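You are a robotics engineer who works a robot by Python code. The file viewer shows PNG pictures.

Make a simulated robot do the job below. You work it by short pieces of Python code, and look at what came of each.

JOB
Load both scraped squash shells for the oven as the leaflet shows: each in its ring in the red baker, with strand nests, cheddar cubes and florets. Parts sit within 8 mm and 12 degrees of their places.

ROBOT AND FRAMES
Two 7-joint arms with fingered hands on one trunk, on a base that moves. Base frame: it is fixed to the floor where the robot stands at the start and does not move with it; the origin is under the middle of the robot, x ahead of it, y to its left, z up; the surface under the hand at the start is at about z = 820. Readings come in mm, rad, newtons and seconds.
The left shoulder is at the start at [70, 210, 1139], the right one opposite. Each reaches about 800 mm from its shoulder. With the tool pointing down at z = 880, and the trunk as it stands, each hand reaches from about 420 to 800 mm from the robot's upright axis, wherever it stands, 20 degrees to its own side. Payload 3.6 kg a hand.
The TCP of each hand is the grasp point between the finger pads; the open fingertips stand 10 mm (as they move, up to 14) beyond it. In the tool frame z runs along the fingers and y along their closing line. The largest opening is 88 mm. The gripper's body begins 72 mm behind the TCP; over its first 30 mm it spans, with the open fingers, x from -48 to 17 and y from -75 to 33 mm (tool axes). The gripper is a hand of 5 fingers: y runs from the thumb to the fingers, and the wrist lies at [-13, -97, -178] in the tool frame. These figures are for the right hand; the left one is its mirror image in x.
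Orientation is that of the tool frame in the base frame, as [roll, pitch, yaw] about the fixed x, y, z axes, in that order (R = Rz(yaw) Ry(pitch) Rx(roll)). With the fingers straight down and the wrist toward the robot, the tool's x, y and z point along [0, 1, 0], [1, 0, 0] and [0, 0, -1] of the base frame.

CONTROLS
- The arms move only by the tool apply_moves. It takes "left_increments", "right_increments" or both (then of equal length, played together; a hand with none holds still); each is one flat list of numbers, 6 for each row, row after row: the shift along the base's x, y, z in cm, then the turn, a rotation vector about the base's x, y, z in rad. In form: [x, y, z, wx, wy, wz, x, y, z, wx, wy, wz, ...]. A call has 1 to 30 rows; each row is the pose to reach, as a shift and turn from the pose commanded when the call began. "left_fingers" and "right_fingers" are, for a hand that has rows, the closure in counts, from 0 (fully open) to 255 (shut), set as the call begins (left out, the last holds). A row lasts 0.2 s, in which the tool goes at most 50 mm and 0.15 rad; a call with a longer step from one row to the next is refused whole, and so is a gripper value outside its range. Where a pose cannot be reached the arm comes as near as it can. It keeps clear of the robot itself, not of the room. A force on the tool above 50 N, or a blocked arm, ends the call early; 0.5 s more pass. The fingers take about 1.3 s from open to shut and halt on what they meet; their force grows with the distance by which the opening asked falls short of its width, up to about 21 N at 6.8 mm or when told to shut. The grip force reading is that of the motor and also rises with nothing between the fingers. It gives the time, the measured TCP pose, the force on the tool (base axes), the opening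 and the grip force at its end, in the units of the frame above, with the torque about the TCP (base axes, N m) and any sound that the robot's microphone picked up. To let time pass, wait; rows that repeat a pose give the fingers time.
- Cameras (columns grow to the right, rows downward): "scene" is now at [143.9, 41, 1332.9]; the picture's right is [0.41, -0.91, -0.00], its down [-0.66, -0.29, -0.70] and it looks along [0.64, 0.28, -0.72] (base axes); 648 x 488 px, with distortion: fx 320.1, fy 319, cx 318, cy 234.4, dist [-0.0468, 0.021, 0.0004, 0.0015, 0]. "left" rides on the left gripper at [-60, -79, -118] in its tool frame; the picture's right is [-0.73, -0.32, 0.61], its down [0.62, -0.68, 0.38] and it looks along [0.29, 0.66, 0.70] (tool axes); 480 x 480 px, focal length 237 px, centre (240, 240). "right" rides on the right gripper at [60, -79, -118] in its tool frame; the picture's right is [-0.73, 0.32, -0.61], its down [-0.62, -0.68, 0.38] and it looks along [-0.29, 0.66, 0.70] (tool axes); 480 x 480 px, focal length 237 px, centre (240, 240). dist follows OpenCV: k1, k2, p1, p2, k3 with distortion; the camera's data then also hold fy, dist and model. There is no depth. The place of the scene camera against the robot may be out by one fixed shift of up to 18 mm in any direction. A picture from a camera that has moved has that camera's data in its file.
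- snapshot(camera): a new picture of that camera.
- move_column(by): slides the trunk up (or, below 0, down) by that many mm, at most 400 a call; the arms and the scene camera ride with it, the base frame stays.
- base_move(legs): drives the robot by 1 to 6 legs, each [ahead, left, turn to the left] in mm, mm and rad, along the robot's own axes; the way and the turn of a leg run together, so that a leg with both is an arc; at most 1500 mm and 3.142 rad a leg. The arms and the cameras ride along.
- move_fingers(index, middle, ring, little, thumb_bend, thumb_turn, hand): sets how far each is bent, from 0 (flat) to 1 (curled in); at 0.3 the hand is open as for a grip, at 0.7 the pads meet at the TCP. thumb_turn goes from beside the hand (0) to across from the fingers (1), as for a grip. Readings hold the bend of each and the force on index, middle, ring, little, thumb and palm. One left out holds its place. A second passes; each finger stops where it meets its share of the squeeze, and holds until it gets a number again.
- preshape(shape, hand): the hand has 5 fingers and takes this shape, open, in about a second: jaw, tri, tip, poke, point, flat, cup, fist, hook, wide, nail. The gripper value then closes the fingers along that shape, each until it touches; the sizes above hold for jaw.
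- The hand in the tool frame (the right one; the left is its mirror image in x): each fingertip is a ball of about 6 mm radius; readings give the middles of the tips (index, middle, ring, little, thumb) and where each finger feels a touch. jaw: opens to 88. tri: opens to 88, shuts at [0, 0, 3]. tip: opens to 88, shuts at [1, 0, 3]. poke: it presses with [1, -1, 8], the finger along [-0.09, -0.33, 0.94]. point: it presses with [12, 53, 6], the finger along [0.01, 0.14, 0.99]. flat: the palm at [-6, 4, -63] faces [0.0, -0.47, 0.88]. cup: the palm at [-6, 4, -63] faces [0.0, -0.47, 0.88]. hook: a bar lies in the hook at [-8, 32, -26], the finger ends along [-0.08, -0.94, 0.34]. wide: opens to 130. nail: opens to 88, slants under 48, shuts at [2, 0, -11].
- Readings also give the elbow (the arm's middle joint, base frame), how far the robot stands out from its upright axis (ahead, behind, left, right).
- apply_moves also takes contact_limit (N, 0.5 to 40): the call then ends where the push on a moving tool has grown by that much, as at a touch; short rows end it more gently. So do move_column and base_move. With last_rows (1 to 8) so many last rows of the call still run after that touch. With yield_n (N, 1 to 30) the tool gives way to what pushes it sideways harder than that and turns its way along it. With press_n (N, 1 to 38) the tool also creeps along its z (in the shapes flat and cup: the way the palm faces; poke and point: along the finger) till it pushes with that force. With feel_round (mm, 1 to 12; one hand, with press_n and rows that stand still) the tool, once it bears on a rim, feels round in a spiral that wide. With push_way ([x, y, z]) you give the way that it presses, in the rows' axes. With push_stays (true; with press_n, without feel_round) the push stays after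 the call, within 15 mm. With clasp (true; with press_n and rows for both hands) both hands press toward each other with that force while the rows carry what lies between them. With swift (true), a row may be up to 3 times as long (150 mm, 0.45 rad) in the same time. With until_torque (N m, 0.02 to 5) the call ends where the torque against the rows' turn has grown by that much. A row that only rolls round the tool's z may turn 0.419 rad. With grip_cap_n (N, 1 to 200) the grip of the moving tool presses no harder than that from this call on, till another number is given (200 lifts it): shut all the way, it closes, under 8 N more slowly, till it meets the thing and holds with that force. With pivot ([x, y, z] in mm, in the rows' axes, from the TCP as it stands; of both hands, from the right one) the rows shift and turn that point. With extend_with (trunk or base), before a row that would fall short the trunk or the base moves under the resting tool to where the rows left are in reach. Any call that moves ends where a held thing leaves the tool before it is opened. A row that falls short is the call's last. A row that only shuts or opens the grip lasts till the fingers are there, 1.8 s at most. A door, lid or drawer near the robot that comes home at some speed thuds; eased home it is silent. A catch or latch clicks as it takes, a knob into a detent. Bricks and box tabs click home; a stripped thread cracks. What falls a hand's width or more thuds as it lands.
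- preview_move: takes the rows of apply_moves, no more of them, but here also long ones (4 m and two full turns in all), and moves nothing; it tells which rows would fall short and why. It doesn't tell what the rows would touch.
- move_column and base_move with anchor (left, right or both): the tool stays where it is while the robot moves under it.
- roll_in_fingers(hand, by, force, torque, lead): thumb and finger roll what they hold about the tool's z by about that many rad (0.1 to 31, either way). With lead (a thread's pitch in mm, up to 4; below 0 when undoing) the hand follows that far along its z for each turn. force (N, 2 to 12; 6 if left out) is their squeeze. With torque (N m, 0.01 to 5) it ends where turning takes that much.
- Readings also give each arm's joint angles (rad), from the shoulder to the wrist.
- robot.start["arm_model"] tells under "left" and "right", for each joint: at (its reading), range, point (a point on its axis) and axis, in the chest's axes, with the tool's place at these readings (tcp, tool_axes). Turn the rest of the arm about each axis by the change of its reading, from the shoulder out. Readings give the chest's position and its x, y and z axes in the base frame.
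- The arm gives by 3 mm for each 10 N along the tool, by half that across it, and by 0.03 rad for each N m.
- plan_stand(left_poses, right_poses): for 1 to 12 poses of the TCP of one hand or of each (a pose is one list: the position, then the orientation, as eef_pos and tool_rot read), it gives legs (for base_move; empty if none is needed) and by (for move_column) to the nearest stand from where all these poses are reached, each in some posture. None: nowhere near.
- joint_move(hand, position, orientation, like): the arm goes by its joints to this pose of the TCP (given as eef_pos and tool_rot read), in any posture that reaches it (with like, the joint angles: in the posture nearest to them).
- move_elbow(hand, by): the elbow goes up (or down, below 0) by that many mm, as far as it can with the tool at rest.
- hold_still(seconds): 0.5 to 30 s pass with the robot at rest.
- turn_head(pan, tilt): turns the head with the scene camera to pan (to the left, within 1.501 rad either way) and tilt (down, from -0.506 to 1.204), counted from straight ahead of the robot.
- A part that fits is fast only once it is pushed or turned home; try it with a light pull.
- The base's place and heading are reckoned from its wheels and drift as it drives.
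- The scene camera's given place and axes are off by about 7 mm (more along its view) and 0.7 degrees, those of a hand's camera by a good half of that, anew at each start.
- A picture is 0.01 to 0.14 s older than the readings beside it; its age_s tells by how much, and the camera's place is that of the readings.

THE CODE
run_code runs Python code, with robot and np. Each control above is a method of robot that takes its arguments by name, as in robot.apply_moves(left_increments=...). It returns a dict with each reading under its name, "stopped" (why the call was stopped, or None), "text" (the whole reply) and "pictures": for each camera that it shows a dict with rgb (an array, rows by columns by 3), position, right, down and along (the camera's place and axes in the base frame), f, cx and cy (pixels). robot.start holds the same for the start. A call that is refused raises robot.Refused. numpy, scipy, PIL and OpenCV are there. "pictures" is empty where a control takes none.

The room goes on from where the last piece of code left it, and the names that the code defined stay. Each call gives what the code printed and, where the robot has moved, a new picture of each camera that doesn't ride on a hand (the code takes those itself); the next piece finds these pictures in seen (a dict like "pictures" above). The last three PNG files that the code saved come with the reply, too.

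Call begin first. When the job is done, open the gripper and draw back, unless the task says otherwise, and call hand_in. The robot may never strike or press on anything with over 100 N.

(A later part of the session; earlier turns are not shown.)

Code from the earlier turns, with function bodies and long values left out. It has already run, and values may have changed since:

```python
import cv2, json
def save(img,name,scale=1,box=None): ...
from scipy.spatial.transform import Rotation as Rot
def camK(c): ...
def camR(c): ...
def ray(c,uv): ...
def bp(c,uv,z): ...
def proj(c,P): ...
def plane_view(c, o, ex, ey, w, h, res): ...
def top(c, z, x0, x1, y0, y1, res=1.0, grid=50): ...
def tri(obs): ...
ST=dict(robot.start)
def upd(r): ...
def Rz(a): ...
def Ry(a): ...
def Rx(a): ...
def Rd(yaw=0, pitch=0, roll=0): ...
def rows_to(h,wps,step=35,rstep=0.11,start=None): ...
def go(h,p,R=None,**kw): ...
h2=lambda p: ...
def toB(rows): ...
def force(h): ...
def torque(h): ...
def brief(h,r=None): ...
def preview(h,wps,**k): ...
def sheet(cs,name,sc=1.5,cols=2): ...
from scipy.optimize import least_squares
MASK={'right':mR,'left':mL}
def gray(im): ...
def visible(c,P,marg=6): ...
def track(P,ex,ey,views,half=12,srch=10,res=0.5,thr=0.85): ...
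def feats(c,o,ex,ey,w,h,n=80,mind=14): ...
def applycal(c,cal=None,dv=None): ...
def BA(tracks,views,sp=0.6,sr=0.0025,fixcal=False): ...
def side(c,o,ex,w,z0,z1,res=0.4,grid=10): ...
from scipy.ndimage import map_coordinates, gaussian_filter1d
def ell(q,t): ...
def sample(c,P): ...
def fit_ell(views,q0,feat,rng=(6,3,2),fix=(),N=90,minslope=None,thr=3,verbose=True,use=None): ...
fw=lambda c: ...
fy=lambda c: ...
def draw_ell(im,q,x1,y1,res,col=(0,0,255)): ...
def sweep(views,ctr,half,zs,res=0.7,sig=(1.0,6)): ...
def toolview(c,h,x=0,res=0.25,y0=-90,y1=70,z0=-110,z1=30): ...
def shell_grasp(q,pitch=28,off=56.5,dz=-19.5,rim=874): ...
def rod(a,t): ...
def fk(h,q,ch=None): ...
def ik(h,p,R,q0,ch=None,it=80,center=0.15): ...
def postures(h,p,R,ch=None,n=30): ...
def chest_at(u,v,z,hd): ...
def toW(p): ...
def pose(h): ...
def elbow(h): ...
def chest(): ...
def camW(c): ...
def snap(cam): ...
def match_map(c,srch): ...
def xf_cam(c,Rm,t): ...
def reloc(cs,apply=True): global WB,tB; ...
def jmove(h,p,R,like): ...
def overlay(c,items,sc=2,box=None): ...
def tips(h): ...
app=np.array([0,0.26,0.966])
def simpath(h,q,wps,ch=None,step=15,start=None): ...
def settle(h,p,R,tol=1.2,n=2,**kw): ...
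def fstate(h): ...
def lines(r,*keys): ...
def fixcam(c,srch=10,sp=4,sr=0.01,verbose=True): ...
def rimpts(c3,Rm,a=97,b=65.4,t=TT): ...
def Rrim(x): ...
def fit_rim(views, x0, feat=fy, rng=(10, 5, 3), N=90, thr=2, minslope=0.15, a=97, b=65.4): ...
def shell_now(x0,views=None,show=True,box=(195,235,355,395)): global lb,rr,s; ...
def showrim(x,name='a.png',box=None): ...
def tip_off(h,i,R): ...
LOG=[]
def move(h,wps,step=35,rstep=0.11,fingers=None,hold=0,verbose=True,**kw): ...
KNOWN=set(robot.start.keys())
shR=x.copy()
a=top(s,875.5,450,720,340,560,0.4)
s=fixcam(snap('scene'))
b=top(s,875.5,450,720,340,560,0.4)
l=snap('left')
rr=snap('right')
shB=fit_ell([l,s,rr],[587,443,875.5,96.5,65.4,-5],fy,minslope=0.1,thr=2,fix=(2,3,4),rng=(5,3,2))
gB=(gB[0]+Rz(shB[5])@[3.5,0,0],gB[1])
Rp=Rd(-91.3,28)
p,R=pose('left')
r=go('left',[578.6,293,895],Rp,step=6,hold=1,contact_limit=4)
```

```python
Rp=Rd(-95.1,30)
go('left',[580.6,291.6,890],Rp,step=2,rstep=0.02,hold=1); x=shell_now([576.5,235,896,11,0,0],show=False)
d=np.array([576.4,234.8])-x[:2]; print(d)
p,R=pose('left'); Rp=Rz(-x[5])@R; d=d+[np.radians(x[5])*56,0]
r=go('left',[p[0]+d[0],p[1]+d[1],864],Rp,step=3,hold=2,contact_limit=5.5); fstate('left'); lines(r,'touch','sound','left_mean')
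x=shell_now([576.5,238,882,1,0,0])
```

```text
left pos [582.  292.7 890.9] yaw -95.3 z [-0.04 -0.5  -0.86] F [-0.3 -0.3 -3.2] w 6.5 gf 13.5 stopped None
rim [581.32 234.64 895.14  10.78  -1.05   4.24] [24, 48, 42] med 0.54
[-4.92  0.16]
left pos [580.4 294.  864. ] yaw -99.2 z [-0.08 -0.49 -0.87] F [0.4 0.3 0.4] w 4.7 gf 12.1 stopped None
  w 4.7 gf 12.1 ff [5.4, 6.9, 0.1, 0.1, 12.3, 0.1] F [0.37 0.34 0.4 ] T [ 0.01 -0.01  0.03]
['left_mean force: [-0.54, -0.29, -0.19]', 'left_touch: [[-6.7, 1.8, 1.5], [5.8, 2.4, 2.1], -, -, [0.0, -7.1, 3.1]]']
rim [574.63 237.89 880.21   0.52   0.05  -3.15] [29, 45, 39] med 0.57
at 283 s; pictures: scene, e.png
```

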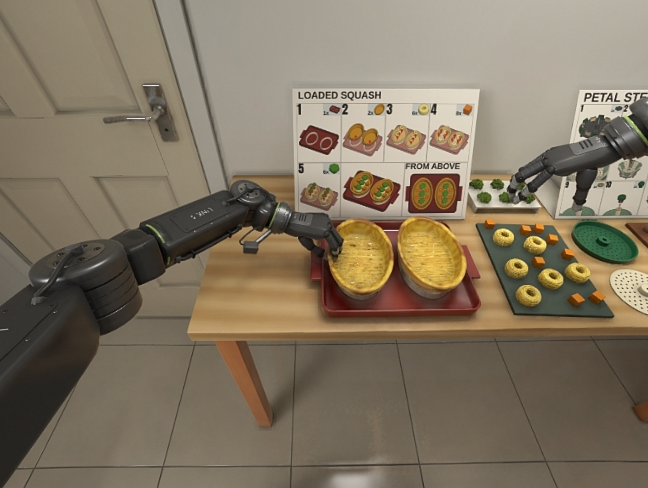

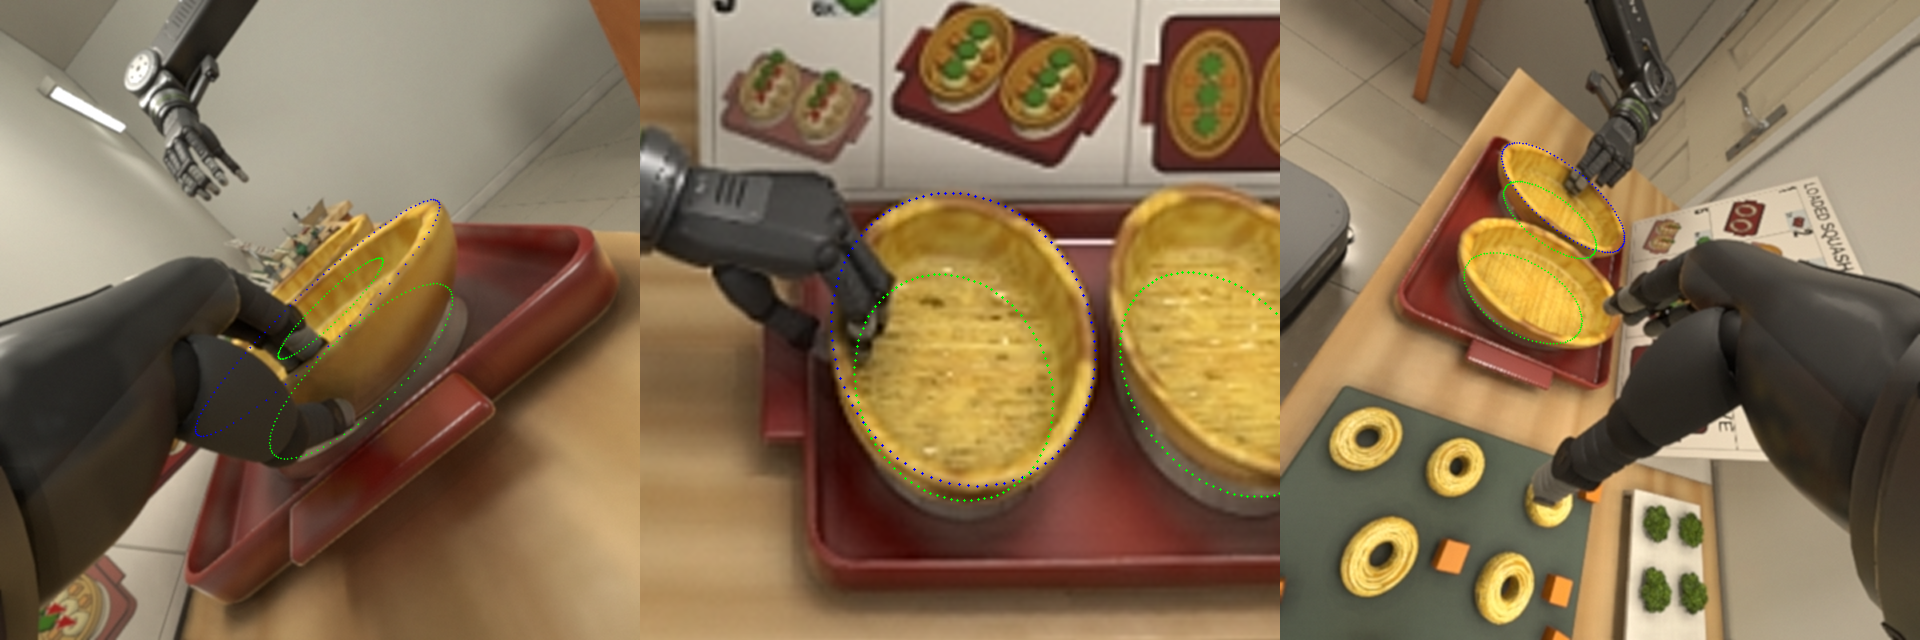

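```python
p,R=pose('left'); r=go('left',p+[-1.2,0,0],Rz(3.2)@R,step=1,rstep=0.015,hold=2); fstate('left')
x=shell_now(x,show=False)
r=go('left',None,None,fingers=195,hold=3); fstate('left'); print(tips('left')[[0,1,4]])
p,R=pose('left'); go('left',p+45*app,None,step=6,contact_limit=4)
go('left',[560,440,1010],Rd(-85,22),step=25)
vs=[snap('left'),snap('right')]
go('right',[590,100,1020],Rd(45),hold=1); vs.append(snap('right'))
for c in vs: fixcam(c,sp=2,sr=0.003,verbose=False)
s=fixcam(snap('scene'))
shL=fit_rim(vs+[s],x,rng=(5,3,2)); shR=fit_rim(vs+[s],shR,rng=(5,3,2))
```

```text
left pos [579.1 293.  863.5] yaw -96.1 z [-0.06 -0.5  -0.87] F [ 1.  -0.3 -0.7] w 5.4 gf 10.0 stopped None
  w 5.4 gf 10.0 ff [4.1, 5.3, 0.1, 0.0, 9.4, 0.0] F [ 0.96 -0.29 -0.7 ] T [-0.   -0.02  0.03]
rim [573.05 238.5  880.76  -0.63  -0.09  -1.58] [24, 46, 40] med 0.44
left pos [578.9 293.  863.8] yaw -96.2 z [-0.05 -0.5  -0.87] F [ 0.3 -0.6  0.4] w 19.3 gf 0.1 stopped None
  w 19.3 gf 0.1 ff [0.0, 0.0, 0.0, 0.0, 0.4, 0.0] F [ 0.3  -0.57  0.4 ] T [ 0.    0.01 -0.02]
[[568.52 278.4  868.77]
 [583.76 276.99 869.78]
 [580.47 305.98 853.69]]
left pos [579.  304.8 906.5] yaw -96.2 z [-0.05 -0.5  -0.87] F [ 1.   0.2 -0.5] w 19.3 gf 0.0 stopped None
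left pos [ 560.9  441.5 1010.3] yaw -84.8 z [ 0.04 -0.37 -0.93] F [-0.   0.8  0.1] w 19.4 gf 0.0 stopped None
right pos [ 589.1   99.4 1021.9] yaw 45.2 z [-0.  0. -1.] F [0.  0.2 0.2] w 86.7 gf 0.0 stopped None
fixcam scene 76 [ 0.68 -0.45 -0.61] [-0.07 -0.12 -0.15]
rim [572.41 238.88 881.05   0.14  -0.59  -2.56] [39, 40, 54, 58] med 0.49
rim [578.91  95.13 881.53   1.    -0.16   0.36] [39, 47, 79, 54] med 0.48
at 293 s; pictures: scene
```

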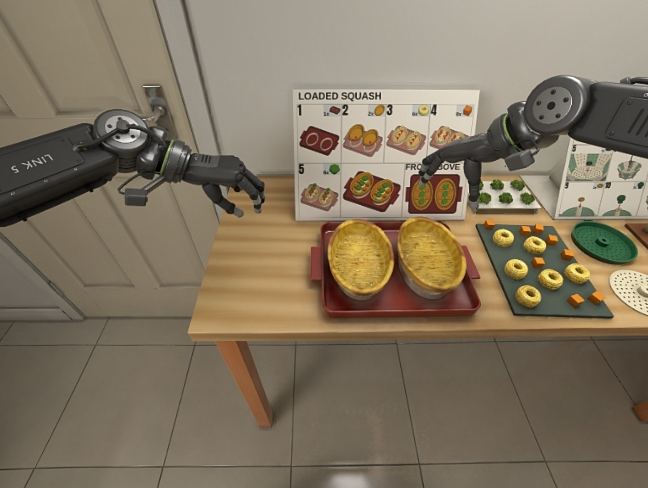

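```python
go('right',[560,-60,1020],Rd(75))
Rn=Rd(-85,22)
go('left',[480,310,930],Rn,fingers=232,step=25,hold=1)
off=tip_off('left',1,Rn); print(off)
go('left',np.array([471,283,877])-off,Rn,step=8,hold=1,contact_limit=4); print(tips('left')[[0,1,4]])
r=go('left',np.array([482.5,270,877])-off,Rn,step=1.5,hold=2,contact_limit=5); print(tips('left')[1]); fstate('left'); lines(r,'touch','sound','left_mean')
x=shell_now(shL)
```

```text
right pos [ 560.   -60.5 1020.2] yaw 74.9 z [-0. -0. -1.] F [-0.2 -0.9 -0.2] w 86.7 gf 0.0 stopped None
left pos [478.2 308.1 930.1] yaw -85.1 z [ 0.03 -0.37 -0.93] F [0.  0.  0.4] w 6.8 gf 0.1 stopped None
[ 6.86 -8.44  0.94]
left pos [464.3 292.8 876.6] yaw -84.8 z [ 0.04 -0.37 -0.93] F [ 0.9  0.1 -0.1] w 6.8 gf 0.1 stopped None
[[456.85 282.59 877.25]
 [471.24 284.44 877.54]
 [463.07 301.46 869.78]]
left pos [475.9 278.9 876.4] yaw -85.3 z [ 0.03 -0.38 -0.93] F [-0.7  0.8  0.3] w 7.1 gf 0.0 stopped None
[484.89 269.59 875.95]
  w 7.1 gf 0.0 ff [0.0, 0.1, 0.1, 0.0, 0.0, 0.0] F [-0.65  0.84  0.3 ] T [0.01 0.02 0.02]
['left_mean force: [-0.69, 0.33, 1.14]']
rim [577.87 235.01 879.95   1.27  -0.72   2.25] [1, 56, 45] med 0.39
at 303 s; pictures: scene, e.png
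```

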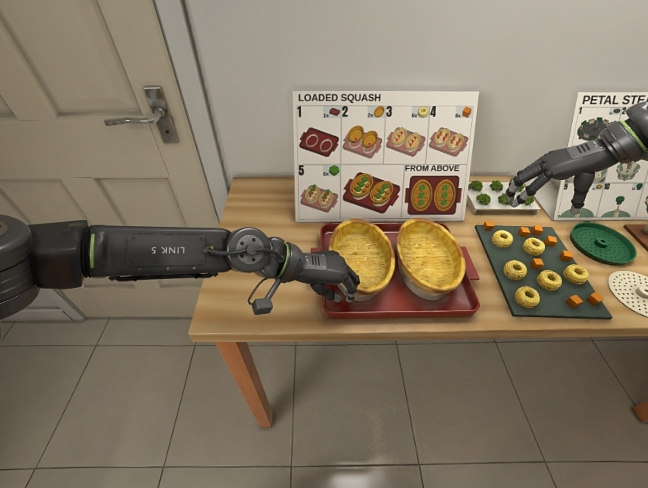

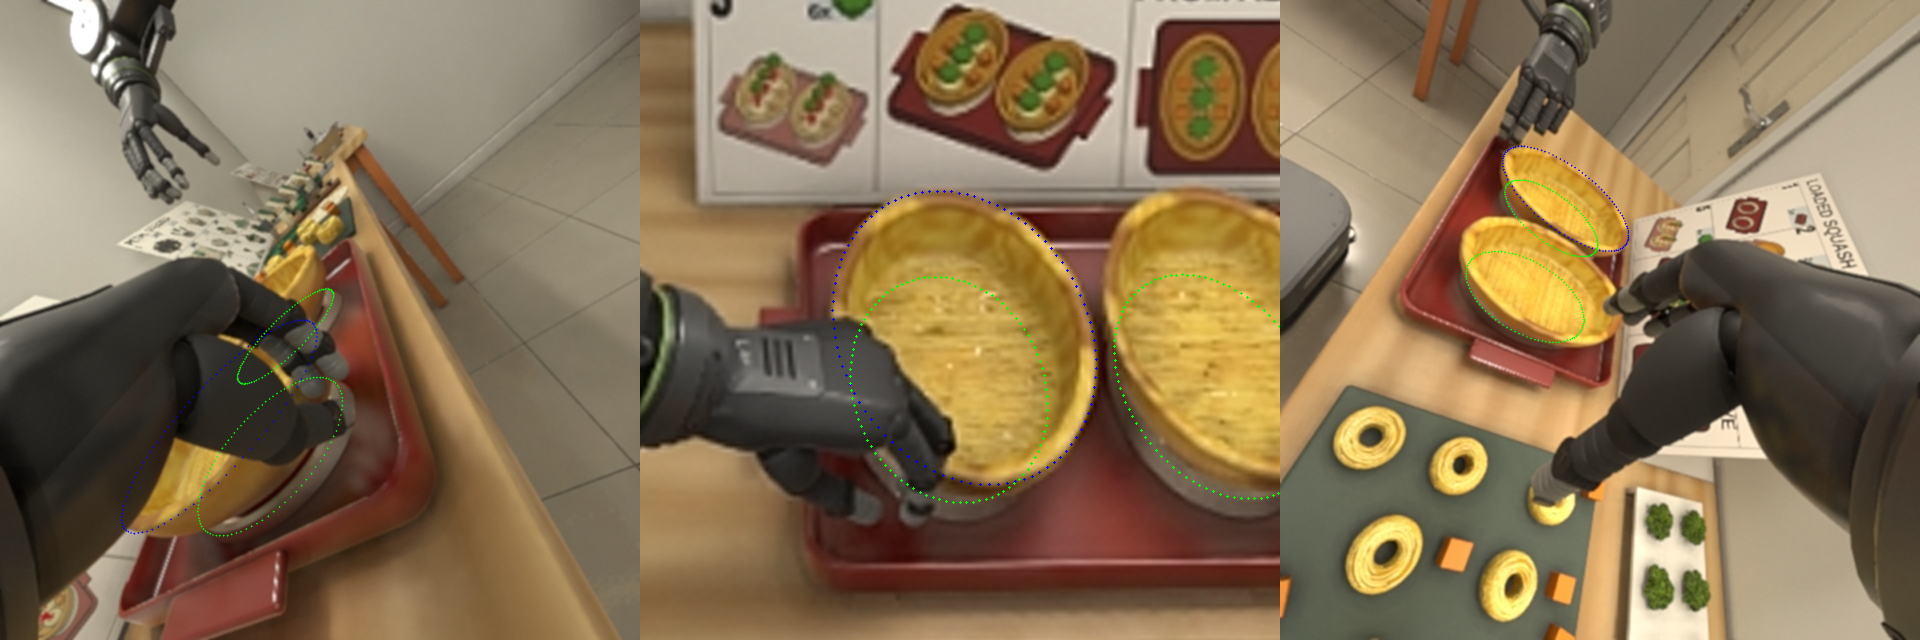

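```python
p,R=pose('left'); move('left',[(p+[-7,7,0],None),(p+[-7,7,50],None)],step=8)
go('left',[500,520,1060],Rd(-80,20),step=30)
print(ST['right_joint angles'])
poses=[('nR',[576,96,868],90),('nL0',[531,238,868],90),('nL2',[621,238,868],90),('nLup',[531,238,940],90),('cL',[554,268,865],0),('cR',[554,66,865],0),('b1',[490,-200,835],20),('b2',[500,-60,835],70),('b3',[690,-70,835],45),('b4',[680,-180,835],10),('b5',[570,-210,835],70),('f1',[825,-75,870],45),('f2',[830,-190,870],45)]
def evalstand(u,v,z,hd,verbose=False):
    ch=chest_at(u,v,z,hd); out=[]
    for nm,p,yw in poses:
        q,e,mg,pts=ik('right',np.array(p,float),Rd(yw),[1.8,0.9,-1.8,1.7,1.7,-1.0,0.2],ch,it=40,center=0.05)
        out.append(mg if e<1 else -e/100)
        if verbose: print('  ',nm,q,'%.2f'%out[-1],pts[3].round())
    print((u,v,z,hd),'min %.2f'%min(out),np.array(out))
for st in [(100,180,1140,0),(140,180,1140,0),(140,140,1140,0),(130,180,1200,0),(130,120,1140,15),(130,60,1140,20),(130,0,1140,30),(140,60,1200,20)]: evalstand(*st)
```

```text
left pos [468.9 284.3 924.9] yaw -85.3 z [ 0.03 -0.38 -0.93] F [-0.7  1.   0.5] w 7.1 gf 0.1 stopped None
left pos [ 500.9  520.4 1061.1] yaw -79.8 z [ 0.06 -0.33 -0.94] F [-0.4  0.2  0.4] w 7.1 gf 0.0 stopped None
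[1.843, 1.016, -1.946, 1.005, 2.403, -1.41, -1.428]
(100, 180, 1140, 0) min -0.66 [ 0.52  0.65  0.52  0.56  0.07  0.13  0.39  0.46  0.72  0.79  0.4  -0.23 -0.66]
(140, 180, 1140, 0) min -0.21 [ 0.58  0.59  0.58  0.54  0.04  0.03  0.29  0.32  0.76  0.78  0.46  0.48 -0.21]
(140, 140, 1140, 0) min -0.03 [ 0.6   0.67  0.59  0.61  0.01  0.01  0.19  0.27  0.77  0.73  0.53  0.53 -0.03]
(130, 180, 1200, 0) min -0.47 [ 0.64  0.71  0.63  0.61  0.    0.08  0.43  0.46  0.86  0.77  0.54  0.21 -0.47]
(130, 120, 1140, 15) min -0.07 [ 0.45  0.51  0.66  0.46  0.02 -0.07  0.1   0.13  0.68  0.58  0.61  0.64  0.49]
(130, 60, 1140, 20) min -0.35 [ 0.44  0.59  0.67  0.54  0.02 -0.03 -0.35  0.04  0.58  0.45  0.48  0.7   0.61]
(130, 0, 1140, 30) min -1.43 [ 0.39  0.61  0.69  0.56  0.01 -0.02 -1.43 -0.45  0.46  0.32  0.32  0.74  0.72]
(140, 60, 1200, 20) min -0.11 [ 0.49  0.64  0.76  0.55  0.   -0.11  0.08  0.14  0.65  0.53  0.56  0.82  0.73]
at 308 s; pictures: scene
```

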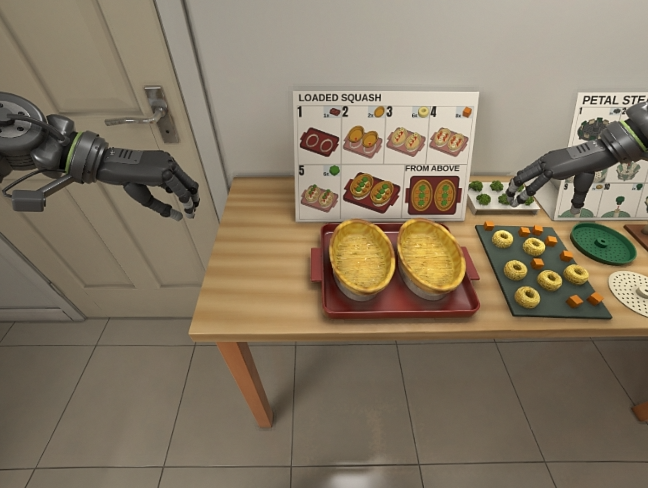

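```python
allposes=poses; poses=allposes[:-2]
for st in [(20,180,1140,0),(40,140,1140,0),(20,120,1160,0),(40,200,1160,-8),(10,140,1100,0),(50,160,1170,0),(0,80,1140,10)]: evalstand(*st)
```

```text
(20, 180, 1140, 0) min 0.23 [0.39 0.54 0.33 0.46 0.23 0.31 0.64 0.62 0.56 0.77 0.26]
(40, 140, 1140, 0) min 0.17 [0.45 0.57 0.38 0.49 0.17 0.25 0.49 0.64 0.65 0.77 0.38]
(20, 120, 1160, 0) min -0.04 [ 0.44  0.53 -0.04  0.48  0.21  0.28  0.55  0.72  0.65  0.8   0.4 ]
(40, 200, 1160, -8) min 0.20 [0.37 0.53 0.27 0.46 0.23 0.34 0.74 0.6  0.52 0.77 0.2 ]
(10, 140, 1100, 0) min 0.22 [0.36 0.48 0.22 0.4  0.22 0.3  0.54 0.58 0.54 0.69 0.28]
(50, 160, 1170, 0) min 0.16 [0.49 0.62 0.43 0.54 0.16 0.24 0.54 0.67 0.69 0.83 0.39]
(0, 80, 1140, 10) min 0.19 [0.48 0.57 0.32 0.48 0.19 0.22 0.42 0.63 0.69 0.76 0.48]
at 308 s; pictures: none, as the robot has not moved
```

```python
go('right',[540,-20,1040],Rd(50))
upd(robot.base_move(legs=[[14,-166,0]])); print(ST['stopped'],chest()[0])
go('left',[470,520,1090],Rd(-70,15),step=30)
upd(robot.turn_head(pan=-0.15,tilt=0.8))
s=snap('scene'); reloc([s])
vs=[]
for p,R in [([600,-40,1010],Rd(45)),([610,130,1010],Rd(45)),([620,190,1020],Rd(20)),([600,40,1020],Rd(15))]:
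    go('right',p,R,hold=2); vs.append(snap('right'))
reloc(vs)
for c in vs: fixcam(c,sp=1,sr=0.002)
s=fixcam(snap('scene'))
shL=fit_rim(vs+[s],[577,236,881,0,0,1],rng=(5,3,2)); shR=fit_rim(vs+[s],shR,rng=(5,3,2))
sheet([draw_ell(draw_ell(top(c,881,450,720,0,340,0.45),[576.2,95.9,0,97,65.4,-.15],720,340,.45),[576.4,238.2,0,97,65.4,-.15],720,340,.45) for c in (vs[1],vs[2],vs[3],s)],'a.png')
```

```text
right pos [ 540.8  -17.7 1041.6] yaw 49.7 z [-0.  0. -1.] F [0.7 0.3 0.1] w 86.7 gf 0.0 stopped None
None [  25.3   179.05 1166.4 ]
left pos [ 470.   524.4 1089.4] yaw -69.8 z [ 0.09 -0.24 -0.97] F [ 0.1 -0.1  0.5] w 7.1 gf 0.1 stopped None
reloc [ 2.77 -2.75  0.1 ] [82] med 0.09
reloc [ 0.01 -0.04  0.01] [82] med 0.09
right pos [ 601.8  -41.  1009.7] yaw 44.9 z [-0. -0. -1.] F [-0.6 -0.1 -0.2] w 86.7 gf 0.0 stopped None
right pos [ 607.1  130.4 1009.4] yaw 44.8 z [ 0.  0. -1.] F [ 1.4 -0.3 -0.6] w 86.7 gf 0.2 stopped None
right pos [ 621.9  190.4 1021.6] yaw 19.9 z [ 0.  0. -1.] F [0.5 1.1 0.2] w 86.7 gf 0.1 stopped None
right pos [ 598.    39.9 1020.3] yaw 15.3 z [-0. -0. -1.] F [-0.8 -1.   0.3] w 86.7 gf 0.1 stopped None
reloc [-4.19  4.07 -0.16] [70, 39, 45, 60] med 0.15
reloc [-0.02  0.06 -0.01] [70, 39, 45, 60] med 0.14
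fixcam right 70 [ 0.66  0.53 -0.43] [ 0.01  0.04 -0.  ]
fixcam right 39 [ 0.3   0.98 -1.31] [0.   0.07 0.01]
fixcam right 45 [ 0.06 -0.06  0.4 ] [-0.02  0.01  0.01]
fixcam right 60 [ 0.04 -0.19  0.37] [-0.03  0.03  0.03]
fixcam scene 77 [1.18 0.34 0.29] [-0.22 -0.1  -0.22]
rim [577.13 235.31 880.65   1.46  -0.34   2.33] [38, 57, 66, 28, 56] med 0.33
rim [578.59  95.18 882.41   0.29   0.46   0.7 ] [55, 56, 25, 73, 55] med 0.30
at 322 s; pictures: scene, a.png
```

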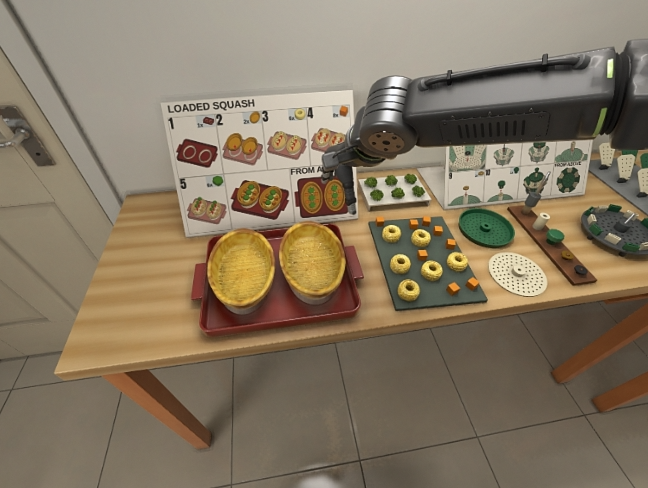

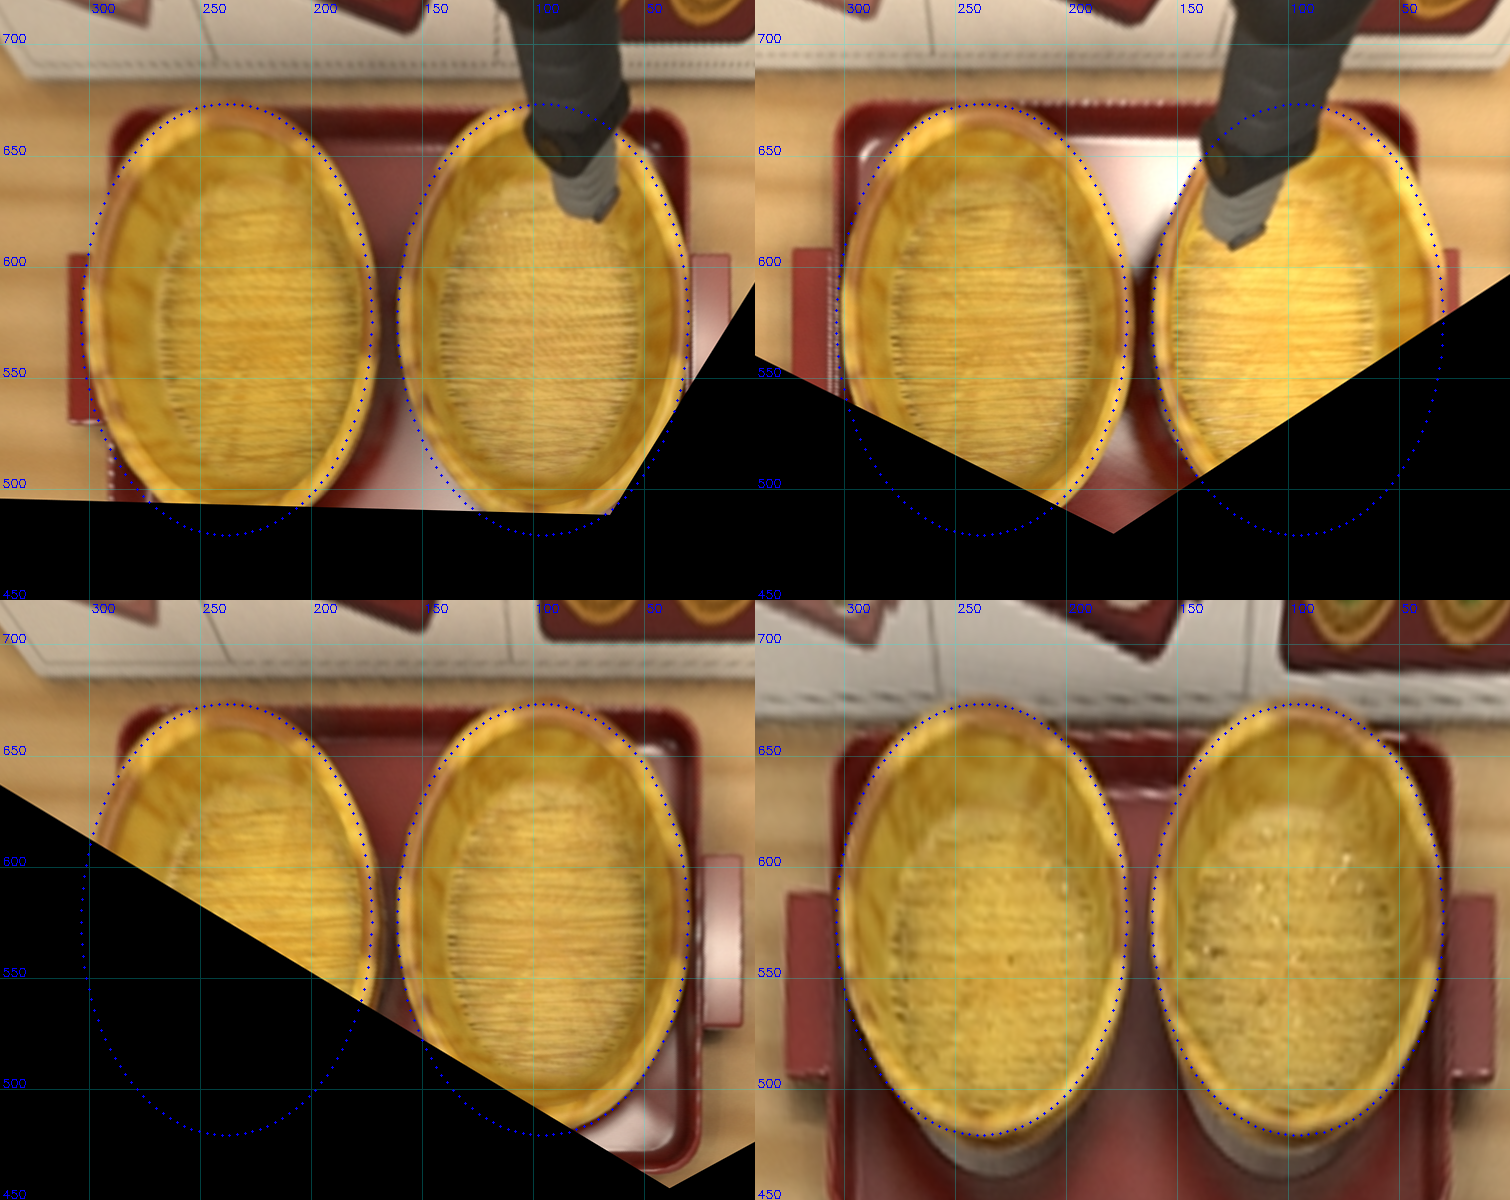

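```python
CMD={}
def move(h,wps,step=35,rstep=0.11,fingers=None,hold=0,verbose=True,blend=0.3,**kw):
    pm,Rm=pose(h)
    if h in CMD and np.linalg.norm(CMD[h][0]-pm)<4.5 and Rot.from_matrix(CMD[h][1]@Rm.T).magnitude()<0.03: st=CMD[h]
    else: st=(pm,Rm)
    rw=rows_to(h,wps,step,rstep,start=st); rows=toB(rw)
    if hold: rows=np.vstack([rows]+[rows[-1:]]*hold)
    if len(rows)>30: raise Exception('too many rows %d'%len(rows))
    a={h+'_increments':[float(x) for x in rows.ravel()]}
    if fingers is not None: a[h+'_fingers']=int(fingers)
    r=upd(robot.apply_moves(**a,**kw)); LOG.append(r['text'])
    pt=st[0]+rw[-1,:3]*10; Rt=Rot.from_rotvec(rw[-1,3:]).as_matrix()@st[1]; pm,Rm=pose(h)
    if r['stopped'] or 'press_n' in kw: CMD.pop(h,None)
    else:
        b=blend if np.linalg.norm(rw[-1,:3])>0.05 else 0
        CMD[h]=(pt+b*(pm-pt),Rot.from_rotvec(b*Rot.from_matrix(Rm@Rt.T).as_rotvec()).as_matrix()@Rt)
    if verbose: brief(h)
    if np.linalg.norm(pm-pt)>4 and not r['stopped']: print('  !! off target by',pm-pt)
    for t in r['text'].split('\n'):
        key=t.split(':')[0]
        if key not in KNOWN and 'touch' not in key and 'mean force' not in key and 'joints allow' not in key: print('  !!',t)
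    return r
upd(robot.preshape(shape='tip',hand='right'))
Rn=Rd(60,15)
go('right',[500,160,940],Rn,fingers=225,step=25,hold=2)
off=tip_off('right',0,Rn); print(off,ST['right_joint angles'])
def shell_pt(x,t):
    P,N=rimpts(x[:3],Rrim(x),t=np.array([np.radians(t)])); return P[0],N[0]
Pn,Nn=shell_pt(shL,180+42); print(Pn,Nn)
go('right',np.r_[(Pn+Nn*13)[:2],876]-off,Rn,step=8,hold=1,contact_limit=4); print(tips('right')[[0,4]])
r=go('right',np.r_[(Pn+Nn*5.5)[:2],876]-off,Rn,step=1.5,hold=2,contact_limit=5); print(tips('right')[0]); fstate('right')
x=shell_now(shL)
```

```text
right pos [500.9 160.2 938.8] yaw 59.9 z [ 0.13  0.23 -0.97] F [-1.2 -0.1 -0.1] w 7.5 gf 0.2 stopped None
[ 5.06 10.57 -1.11] [1.801, 0.703, -2.122, 2.032, 0.918, -0.29, 0.754]
[506.89 188.67 879.1 ] [-0.57 -0.82 -0.02]
right pos [494.5 167.2 877.2] yaw 59.9 z [ 0.13  0.23 -0.97] F [-0.3  0.3  0.1] w 8.3 gf 0.0 stopped None
[[499.52 177.82 876.11]
 [489.13 157.87 871.49]]
right pos [499.2 173.6 877.8] yaw 59.9 z [ 0.13  0.23 -0.97] F [-1.2 -0.7 -0.7] w 8.8 gf 0.0 stopped None
[503.36 182.43 877.64]
  w 8.8 gf 0.0 ff [1.1, 0.0, 0.0, 0.0, 0.1, 0.1] F [-1.15 -0.69 -0.7 ] T [-0.02  0.01  0.  ]
rim [576.39 236.78 881.69  -0.35  -0.84   1.64] [47, 54, 22] med 0.53
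at 330 s; pictures: scene, e.png
```

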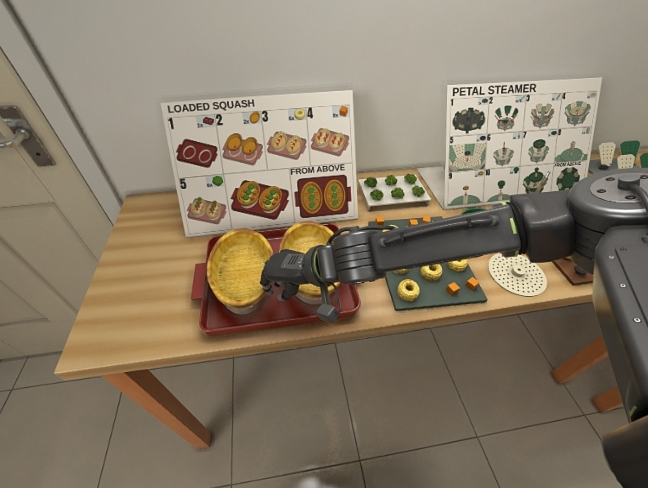

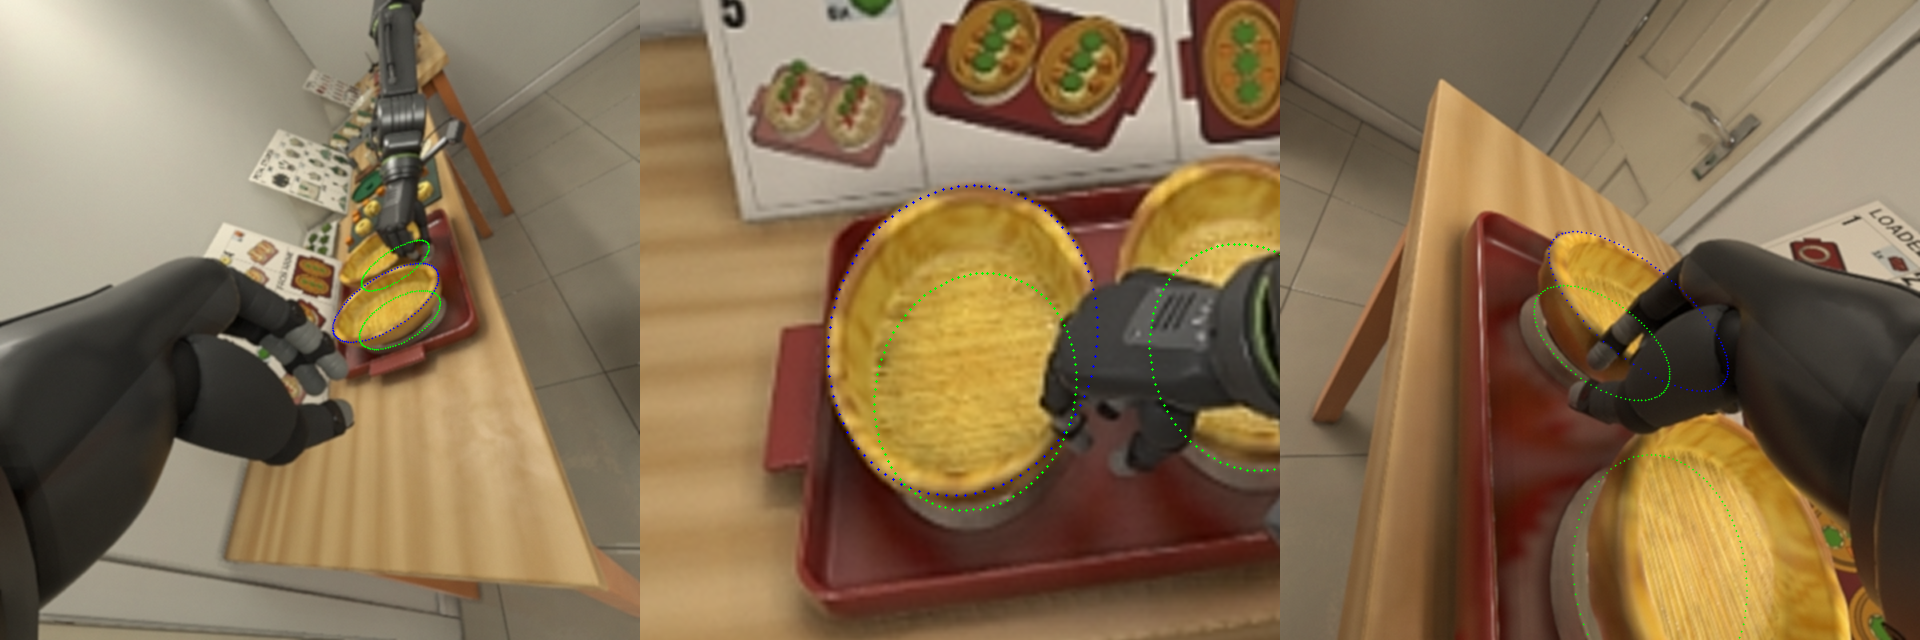

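```python
p,R=CMD['right']; go('right',p+[0,2.2,0],None,step=1,hold=2); fstate('right')
p,R=CMD['right']; move('right',[(p+[-4,-6,0],None),(p+[-4,-6,55],None)],step=8)
go('right',[580,130,1010],Rd(50),fingers=0,step=25,hold=2); vs=[snap('right')]
go('right',[600,60,1020],Rd(35),hold=2); vs.append(snap('right'))
BV=[]
for p,R in [([600,-110,960],Rd(45)),([560,-200,950],Rd(45)),([660,-200,950],Rd(45)),([570,-180,960],Rd(10))]:
    go('right',p,R,hold=2); BV.append(snap('right'))
for c in vs+BV: fixcam(c,sp=1,sr=0.002)
s=fixcam(snap('scene'))
shL=fit_rim(vs+[s],[577,237,881,0,0,1],rng=(5,3,2)); shR=fit_rim(vs+[s],shR,rng=(5,3,2))
sheet([top(c,843,460,730,-260,-20,0.4,grid=20) for c in BV],'a.png')
```

```text
right pos [499.5 176.6 876.6] yaw 59.9 z [ 0.13  0.23 -0.97] F [-0.1 -1.3  0.3] w 8.7 gf 0.1 stopped None
  w 8.7 gf 0.1 ff [0.7, 0.1, 0.0, 0.0, 0.0, 0.0] F [-0.05 -1.31  0.3 ] T [ 0.03 -0.03  0.01]
right pos [495.2 169.6 931.1] yaw 59.9 z [ 0.13  0.23 -0.97] F [ 0.2 -0.4  0.2] w 7.9 gf 0.0 stopped None
right pos [ 580.3  131.1 1008.6] yaw 50.1 z [-0.  0. -1.] F [-0.2 -0.8 -0.2] w 88.2 gf 0.1 stopped None
right pos [ 600.2   59.5 1018.9] yaw 35.5 z [ 0. -0. -1.] F [-0.2  0.5  0.8] w 88.2 gf 0.1 stopped None
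right pos [ 599.2 -110.1  960.5] yaw 45.1 z [-0.  0. -1.] F [ 0.4 -0.1 -0.1] w 88.2 gf 0.0 stopped None
right pos [ 560.3 -201.5  950. ] yaw 45.0 z [-0.  0. -1.] F [ 0.8 -0.5 -0.1] w 88.2 gf 0.0 stopped None
right pos [ 660.8 -201.4  948.7] yaw 45.1 z [ 0. -0. -1.] F [ 0.2 -0.5 -0.3] w 88.2 gf 0.0 stopped None
right pos [ 569.5 -180.3  960.2] yaw 10.2 z [ 0.01  0.   -1.  ] F [-0.3 -0.4 -0.7] w 88.2 gf 0.2 stopped None
fixcam right 27 [ 0.97  0.08 -1.06] [ 0.05  0.09 -0.07]
fixcam right 57 [0.81 1.66 0.25] [0.09 0.01 0.03]
fixcam right 57 [ 0.37  0.37 -0.03] [ 0.   -0.04 -0.07]
fixcam right 49 [ 0.95  0.17 -0.46] [ 0.08  0.03 -0.03]
fixcam right 25 [ 0.66 -0.05 -0.96] [0.   0.07 0.02]
fixcam right 7 [-0.1   0.57 -0.05] [-0.01 -0.    0.04]
fixcam scene 82 [ 1.67 -1.84  0.19] [-0.14 -0.1  -0.07]
rim [580.39 238.75 879.51   1.85  -1.18  -0.55] [64, 39, 60] med 0.29
rim [578.88  95.1  882.04   0.87   0.35   0.39] [78, 75, 59] med 0.47
at 343 s; pictures: scene, a.png
```

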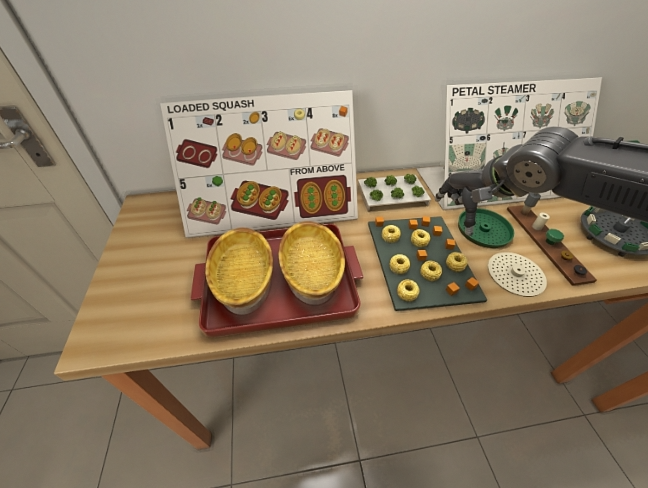

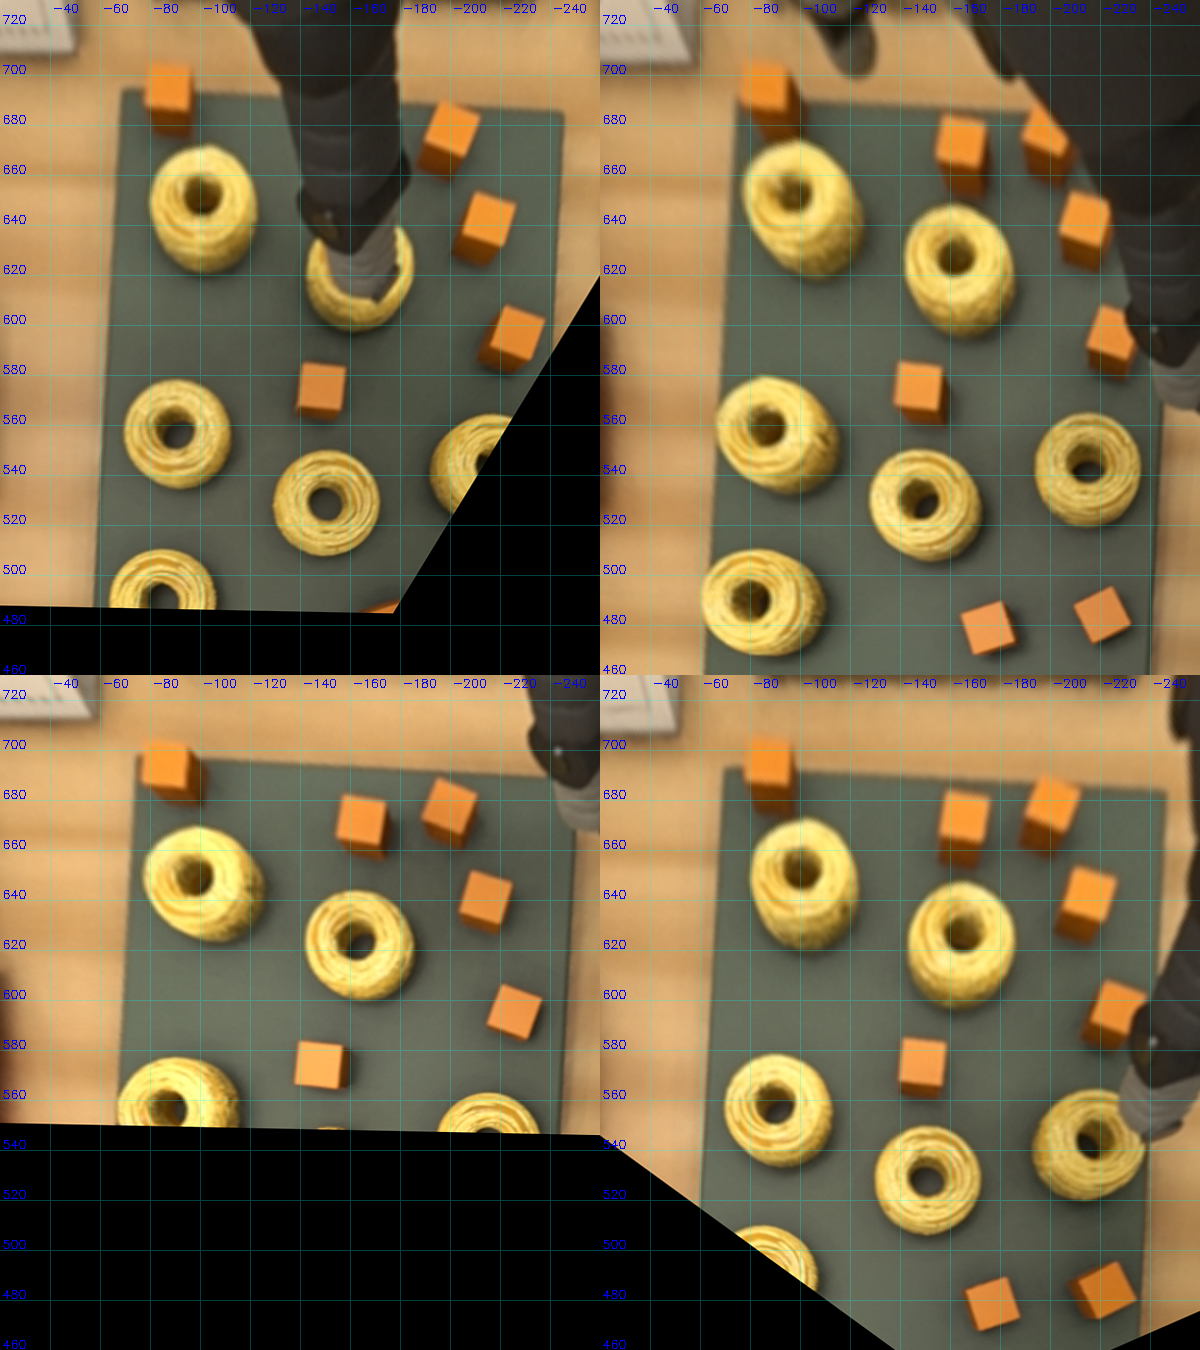

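```python
def fit_convex(views,model,x0,feat,free=None,rng=(5,3,2),thr=2,verbose=True,prior=None,okfn=None,ret=False):
    x=np.array(x0,float); free=list(range(len(x))) if free is None else list(free)
    for R in rng:
        P=model(x); obs=[]
        for c in views:
            uv=proj(c,P)
            if uv.min()<-500: continue
            hi=cv2.convexHull(uv.astype(np.float32),returnPoints=False).ravel(); ctr=uv[hi].mean(0)
            k=c['f']/max(30,(P.mean(0)-c['position'])@c['along']); I=[];J=[];T=[];NN=[]
            for i,j in zip(hi,np.roll(hi,-1)):
                d=uv[j]-uv[i]; Ln=np.linalg.norm(d)
                if Ln<1e-3: continue
                nn=np.array([d[1],-d[0]])/Ln; nn*=np.sign(nn@(uv[i]-ctr)); n=max(1,int(Ln/1.5))
                for t in (np.arange(n)+.5)/n: I.append(i);J.append(j);T.append(t);NN.append(nn)
            I,J,T,NN=map(np.array,(I,J,T,NN)); u0=uv[I]*(1-T[:,None])+uv[J]*T[:,None]
            ss=np.arange(-R*k-2,R*k+2.01,0.25); Q=u0[:,None]+NN[:,None]*ss[None,:,None]; im=np.asarray(c['rgb']).astype(np.float32); H,W=im.shape[:2]
            col=np.stack([map_coordinates(im[...,i],[Q[...,1].ravel(),Q[...,0].ravel()],order=1,mode='nearest') for i in range(3)],-1)
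            f=feat(col).reshape(len(I),-1); col=col.reshape(len(I),-1,3)
            ok=((Q>1)&(Q<[W-2,H-2])).all((1,2))
            m=c.get('mask',MASK.get(c['cam']))
            if m is not None: ok&=~m[np.clip(Q[...,1],0,H-1).astype(int),np.clip(Q[...,0],0,W-1).astype(int)].any(1).astype(bool)
            g=-gaussian_filter1d(f,2,axis=1,order=1)*4; g[:,:6]=-1e9;g[:,-6:]=-1e9; j=g.argmax(1); ok&=(g.max(1)>thr)&(j>6)&(j<len(ss)-7)
            if okfn is not None: ok&=okfn(col,j)
            if ok.sum()>3: obs.append((c,I[ok],J[ok],T[ok],NN[ok],Q[np.arange(len(I)),j][ok],k))
        if not obs: print('no edges'); return x
        def res(z):
            xx=x.copy();xx[free]=z;P=model(xx);out=[]
            for c,I,J,T,NN,q,k in obs:
                uv=proj(c,P); out.append(((uv[I]*(1-T[:,None])+uv[J]*T[:,None]-q)*NN).sum(1)/k)
            if prior is not None: out.append((z-np.array(x0,float)[free])*np.array(prior))
            return np.concatenate(out)
        s_=least_squares(res,x[free],loss='cauchy',f_scale=0.4); x[free]=s_.x
    if verbose: print(x,[len(o[1]) for o in obs],'med %.2f'%np.median(np.abs(s_.fun)))
    return (x,np.median(np.abs(s_.fun)),sum(len(o[1]) for o in obs)) if ret else x
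aa=np.linspace(0,2*np.pi,36,endpoint=False)
def nest_model(x):
    cx,cy,z0,H,R,rc=x[:6]; P=[]
    for ph in np.radians([0,20,40,60,80]):
        r=R-rc+rc*np.cos(ph); dz=H/2-rc+rc*np.sin(ph)
        for sg in(-1,1): P.append(np.c_[r*np.cos(aa),r*np.sin(aa),0*aa+sg*dz])
    P=np.vstack(P)
    if len(x)>6: P=P@(Ry(x[7])@Rx(x[6])).T
    return P+[cx,cy,z0+H/2]
CV=np.array([[i,j,k] for i in(-1,1) for j in(-1,1) for k in(-1,1)],float)
def cube_model(x):
    cx,cy,zc,yaw,a=x[:5]; Rm=Rz(yaw)
    if len(x)>5: Rm=Ry(x[6])@Rx(x[5])@Rm
    return (CV*a/2)@Rm.T+[cx,cy,zc]
fr=lambda c:c[:,0]
fo=lambda c:c[:,0]-c[:,1]
BVs=BV+[s]
nests=[fit_convex(BV,nest_model,[u,v,825.5,22,21,7],fr) for u,v in [(490,-84),(557,-90),(529,-150),(542,-215),(623,-164),(650,-100)]]
cubes=[fit_convex(BV,cube_model,[u,v,835,yw,18],fo) for u,v,yw in [(479,-176,15),(484,-221,22),(575,-149,-4),(595,-226,-20),(641,-215,-15),(676,-200,-22),(673,-165,-7),(694,-87,-2)]]
```

```text
[489.14 -84.72 820.99  39.02  21.19  17.95] [71, 91, 45] med 0.24
[556.32 -91.02 826.26  29.24  20.78  11.34] [94, 66, 66, 87] med 0.23
[ 528.84 -150.15  838.05  121.32  -32.5    50.66] [41, 17, 14, 26] med 0.59
[ 542.22 -215.05  836.16   10.37   20.86   -0.2 ] [62, 85, 60, 68] med 0.22
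[ 621.96 -163.8   824.15   34.03   20.86   14.08] [30, 44, 80, 46] med 0.24
[ 646.53 -101.48  827.95   26.67   20.79    9.09] [57, 47, 75, 50] med 0.27
[ 478.6  -175.9   844.31   17.92   16.2 ] [71, 77] med 0.14
[ 483.83 -220.63  841.62   26.49   16.79] [74, 76] med 0.11
[ 574.01 -148.28  839.35   -6.52   17.13] [63, 46, 70, 54] med 0.26
[ 595.57 -225.54  838.39  -20.67   16.91] [70, 25, 70, 28] med 0.27
[ 639.7  -214.    839.77  -17.28   16.79] [57, 16, 58, 42] med 0.19
[ 675.71 -199.79  839.15  -22.96   16.68] [34, 12, 48, 38] med 0.25
[ 670.62 -164.78  838.98   -9.19   16.59] [36, 42, 38] med 0.30
[692.96 -87.4  838.55  -4.54  16.26] [38, 26, 42, 38] med 0.20
at 343 s; pictures: none, as the robot has not moved
```

```python
fn=lambda c:np.minimum(200*(c[:,0]-c[:,2])/(c[:,0]+c[:,2]+10),70)
fo=lambda c:np.minimum(300*(c[:,0]-c[:,1])/(c[:,0]+c[:,1]+10),70)
nests=[fit_convex(BV,nest_model,[u,v,827,23,21,8],fn,free=(0,1,2,3,4),prior=[0,0,.3,.3,0]) for u,v in [(489,-84.7),(556.3,-91),(528.8,-150.2),(542.2,-215),(622,-164),(647,-101)]]
cubes=[fit_convex(BV,cube_model,[x[0],x[1],837,x[3],18],fo,prior=[0,0,.5,0,0]) for x in cubes]
def hullpts(c,P):
    uv=proj(c,P); return cv2.convexHull(uv.astype(np.float32)).reshape(-1,2)
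def ovh(c,models,sc=2,box=None,col=(0,0,255)):
    im=overlay(c,[],sc)
    for P in models:
        h=hullpts(c,P)
        if np.abs(h).max()<2000: cv2.polylines(im,[np.round(((h+.5)*sc-.5)*8).astype(np.int32)],True,col,1,cv2.LINE_AA,3)
    if box is not None: im=im[box[1]*sc:box[3]*sc,box[0]*sc:box[2]*sc]
    return im
sheet([ovh(c,[nest_model(x) for x in nests]+[cube_model(x) for x in cubes]) for c in BV[1:3]],'a.png')
```

```text
[489.02 -85.27 828.45  26.83  21.72   8.  ] [72, 104, 48] med 0.24
[556.04 -91.42 828.57  26.25  21.67   8.  ] [103, 71, 68, 102] med 0.19
[ 528.59 -150.24  825.22   29.47   21.48    8.  ] [131, 82, 106] med 0.22
[ 541.93 -215.05  830.04   24.12   22.      8.  ] [63, 97, 64, 69] med 0.20
[ 622.19 -164.03  827.8    27.13   21.87    8.  ] [33, 56, 97, 73] med 0.24
[ 646.87 -101.34  828.2    26.14   22.13    8.  ] [78, 44, 84, 62] med 0.24
[ 478.62 -176.06  843.35   18.16   17.58] [6, 75, 83] med 0.17
[ 483.81 -220.85  841.59   25.89   17.82] [78, 81] med 0.21
[ 574.35 -147.99  839.55   -5.71   17.88] [65, 50, 76, 56] med 0.37
[ 595.48 -225.39  839.28  -21.39   17.76] [74, 28, 75, 28] med 0.27
[ 639.99 -214.08  840.17  -18.19   17.85] [60, 19, 63, 43] med 0.27
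[ 675.79 -199.79  839.83  -22.55   17.49] [36, 13, 52, 38] med 0.25
[ 670.99 -164.63  839.27   -9.92   17.66] [39, 53, 39] med 0.28
[692.5  -87.68 839.03  -8.25  16.54] [38, 26, 43, 38] med 0.21
at 343 s; pictures: a.png
```

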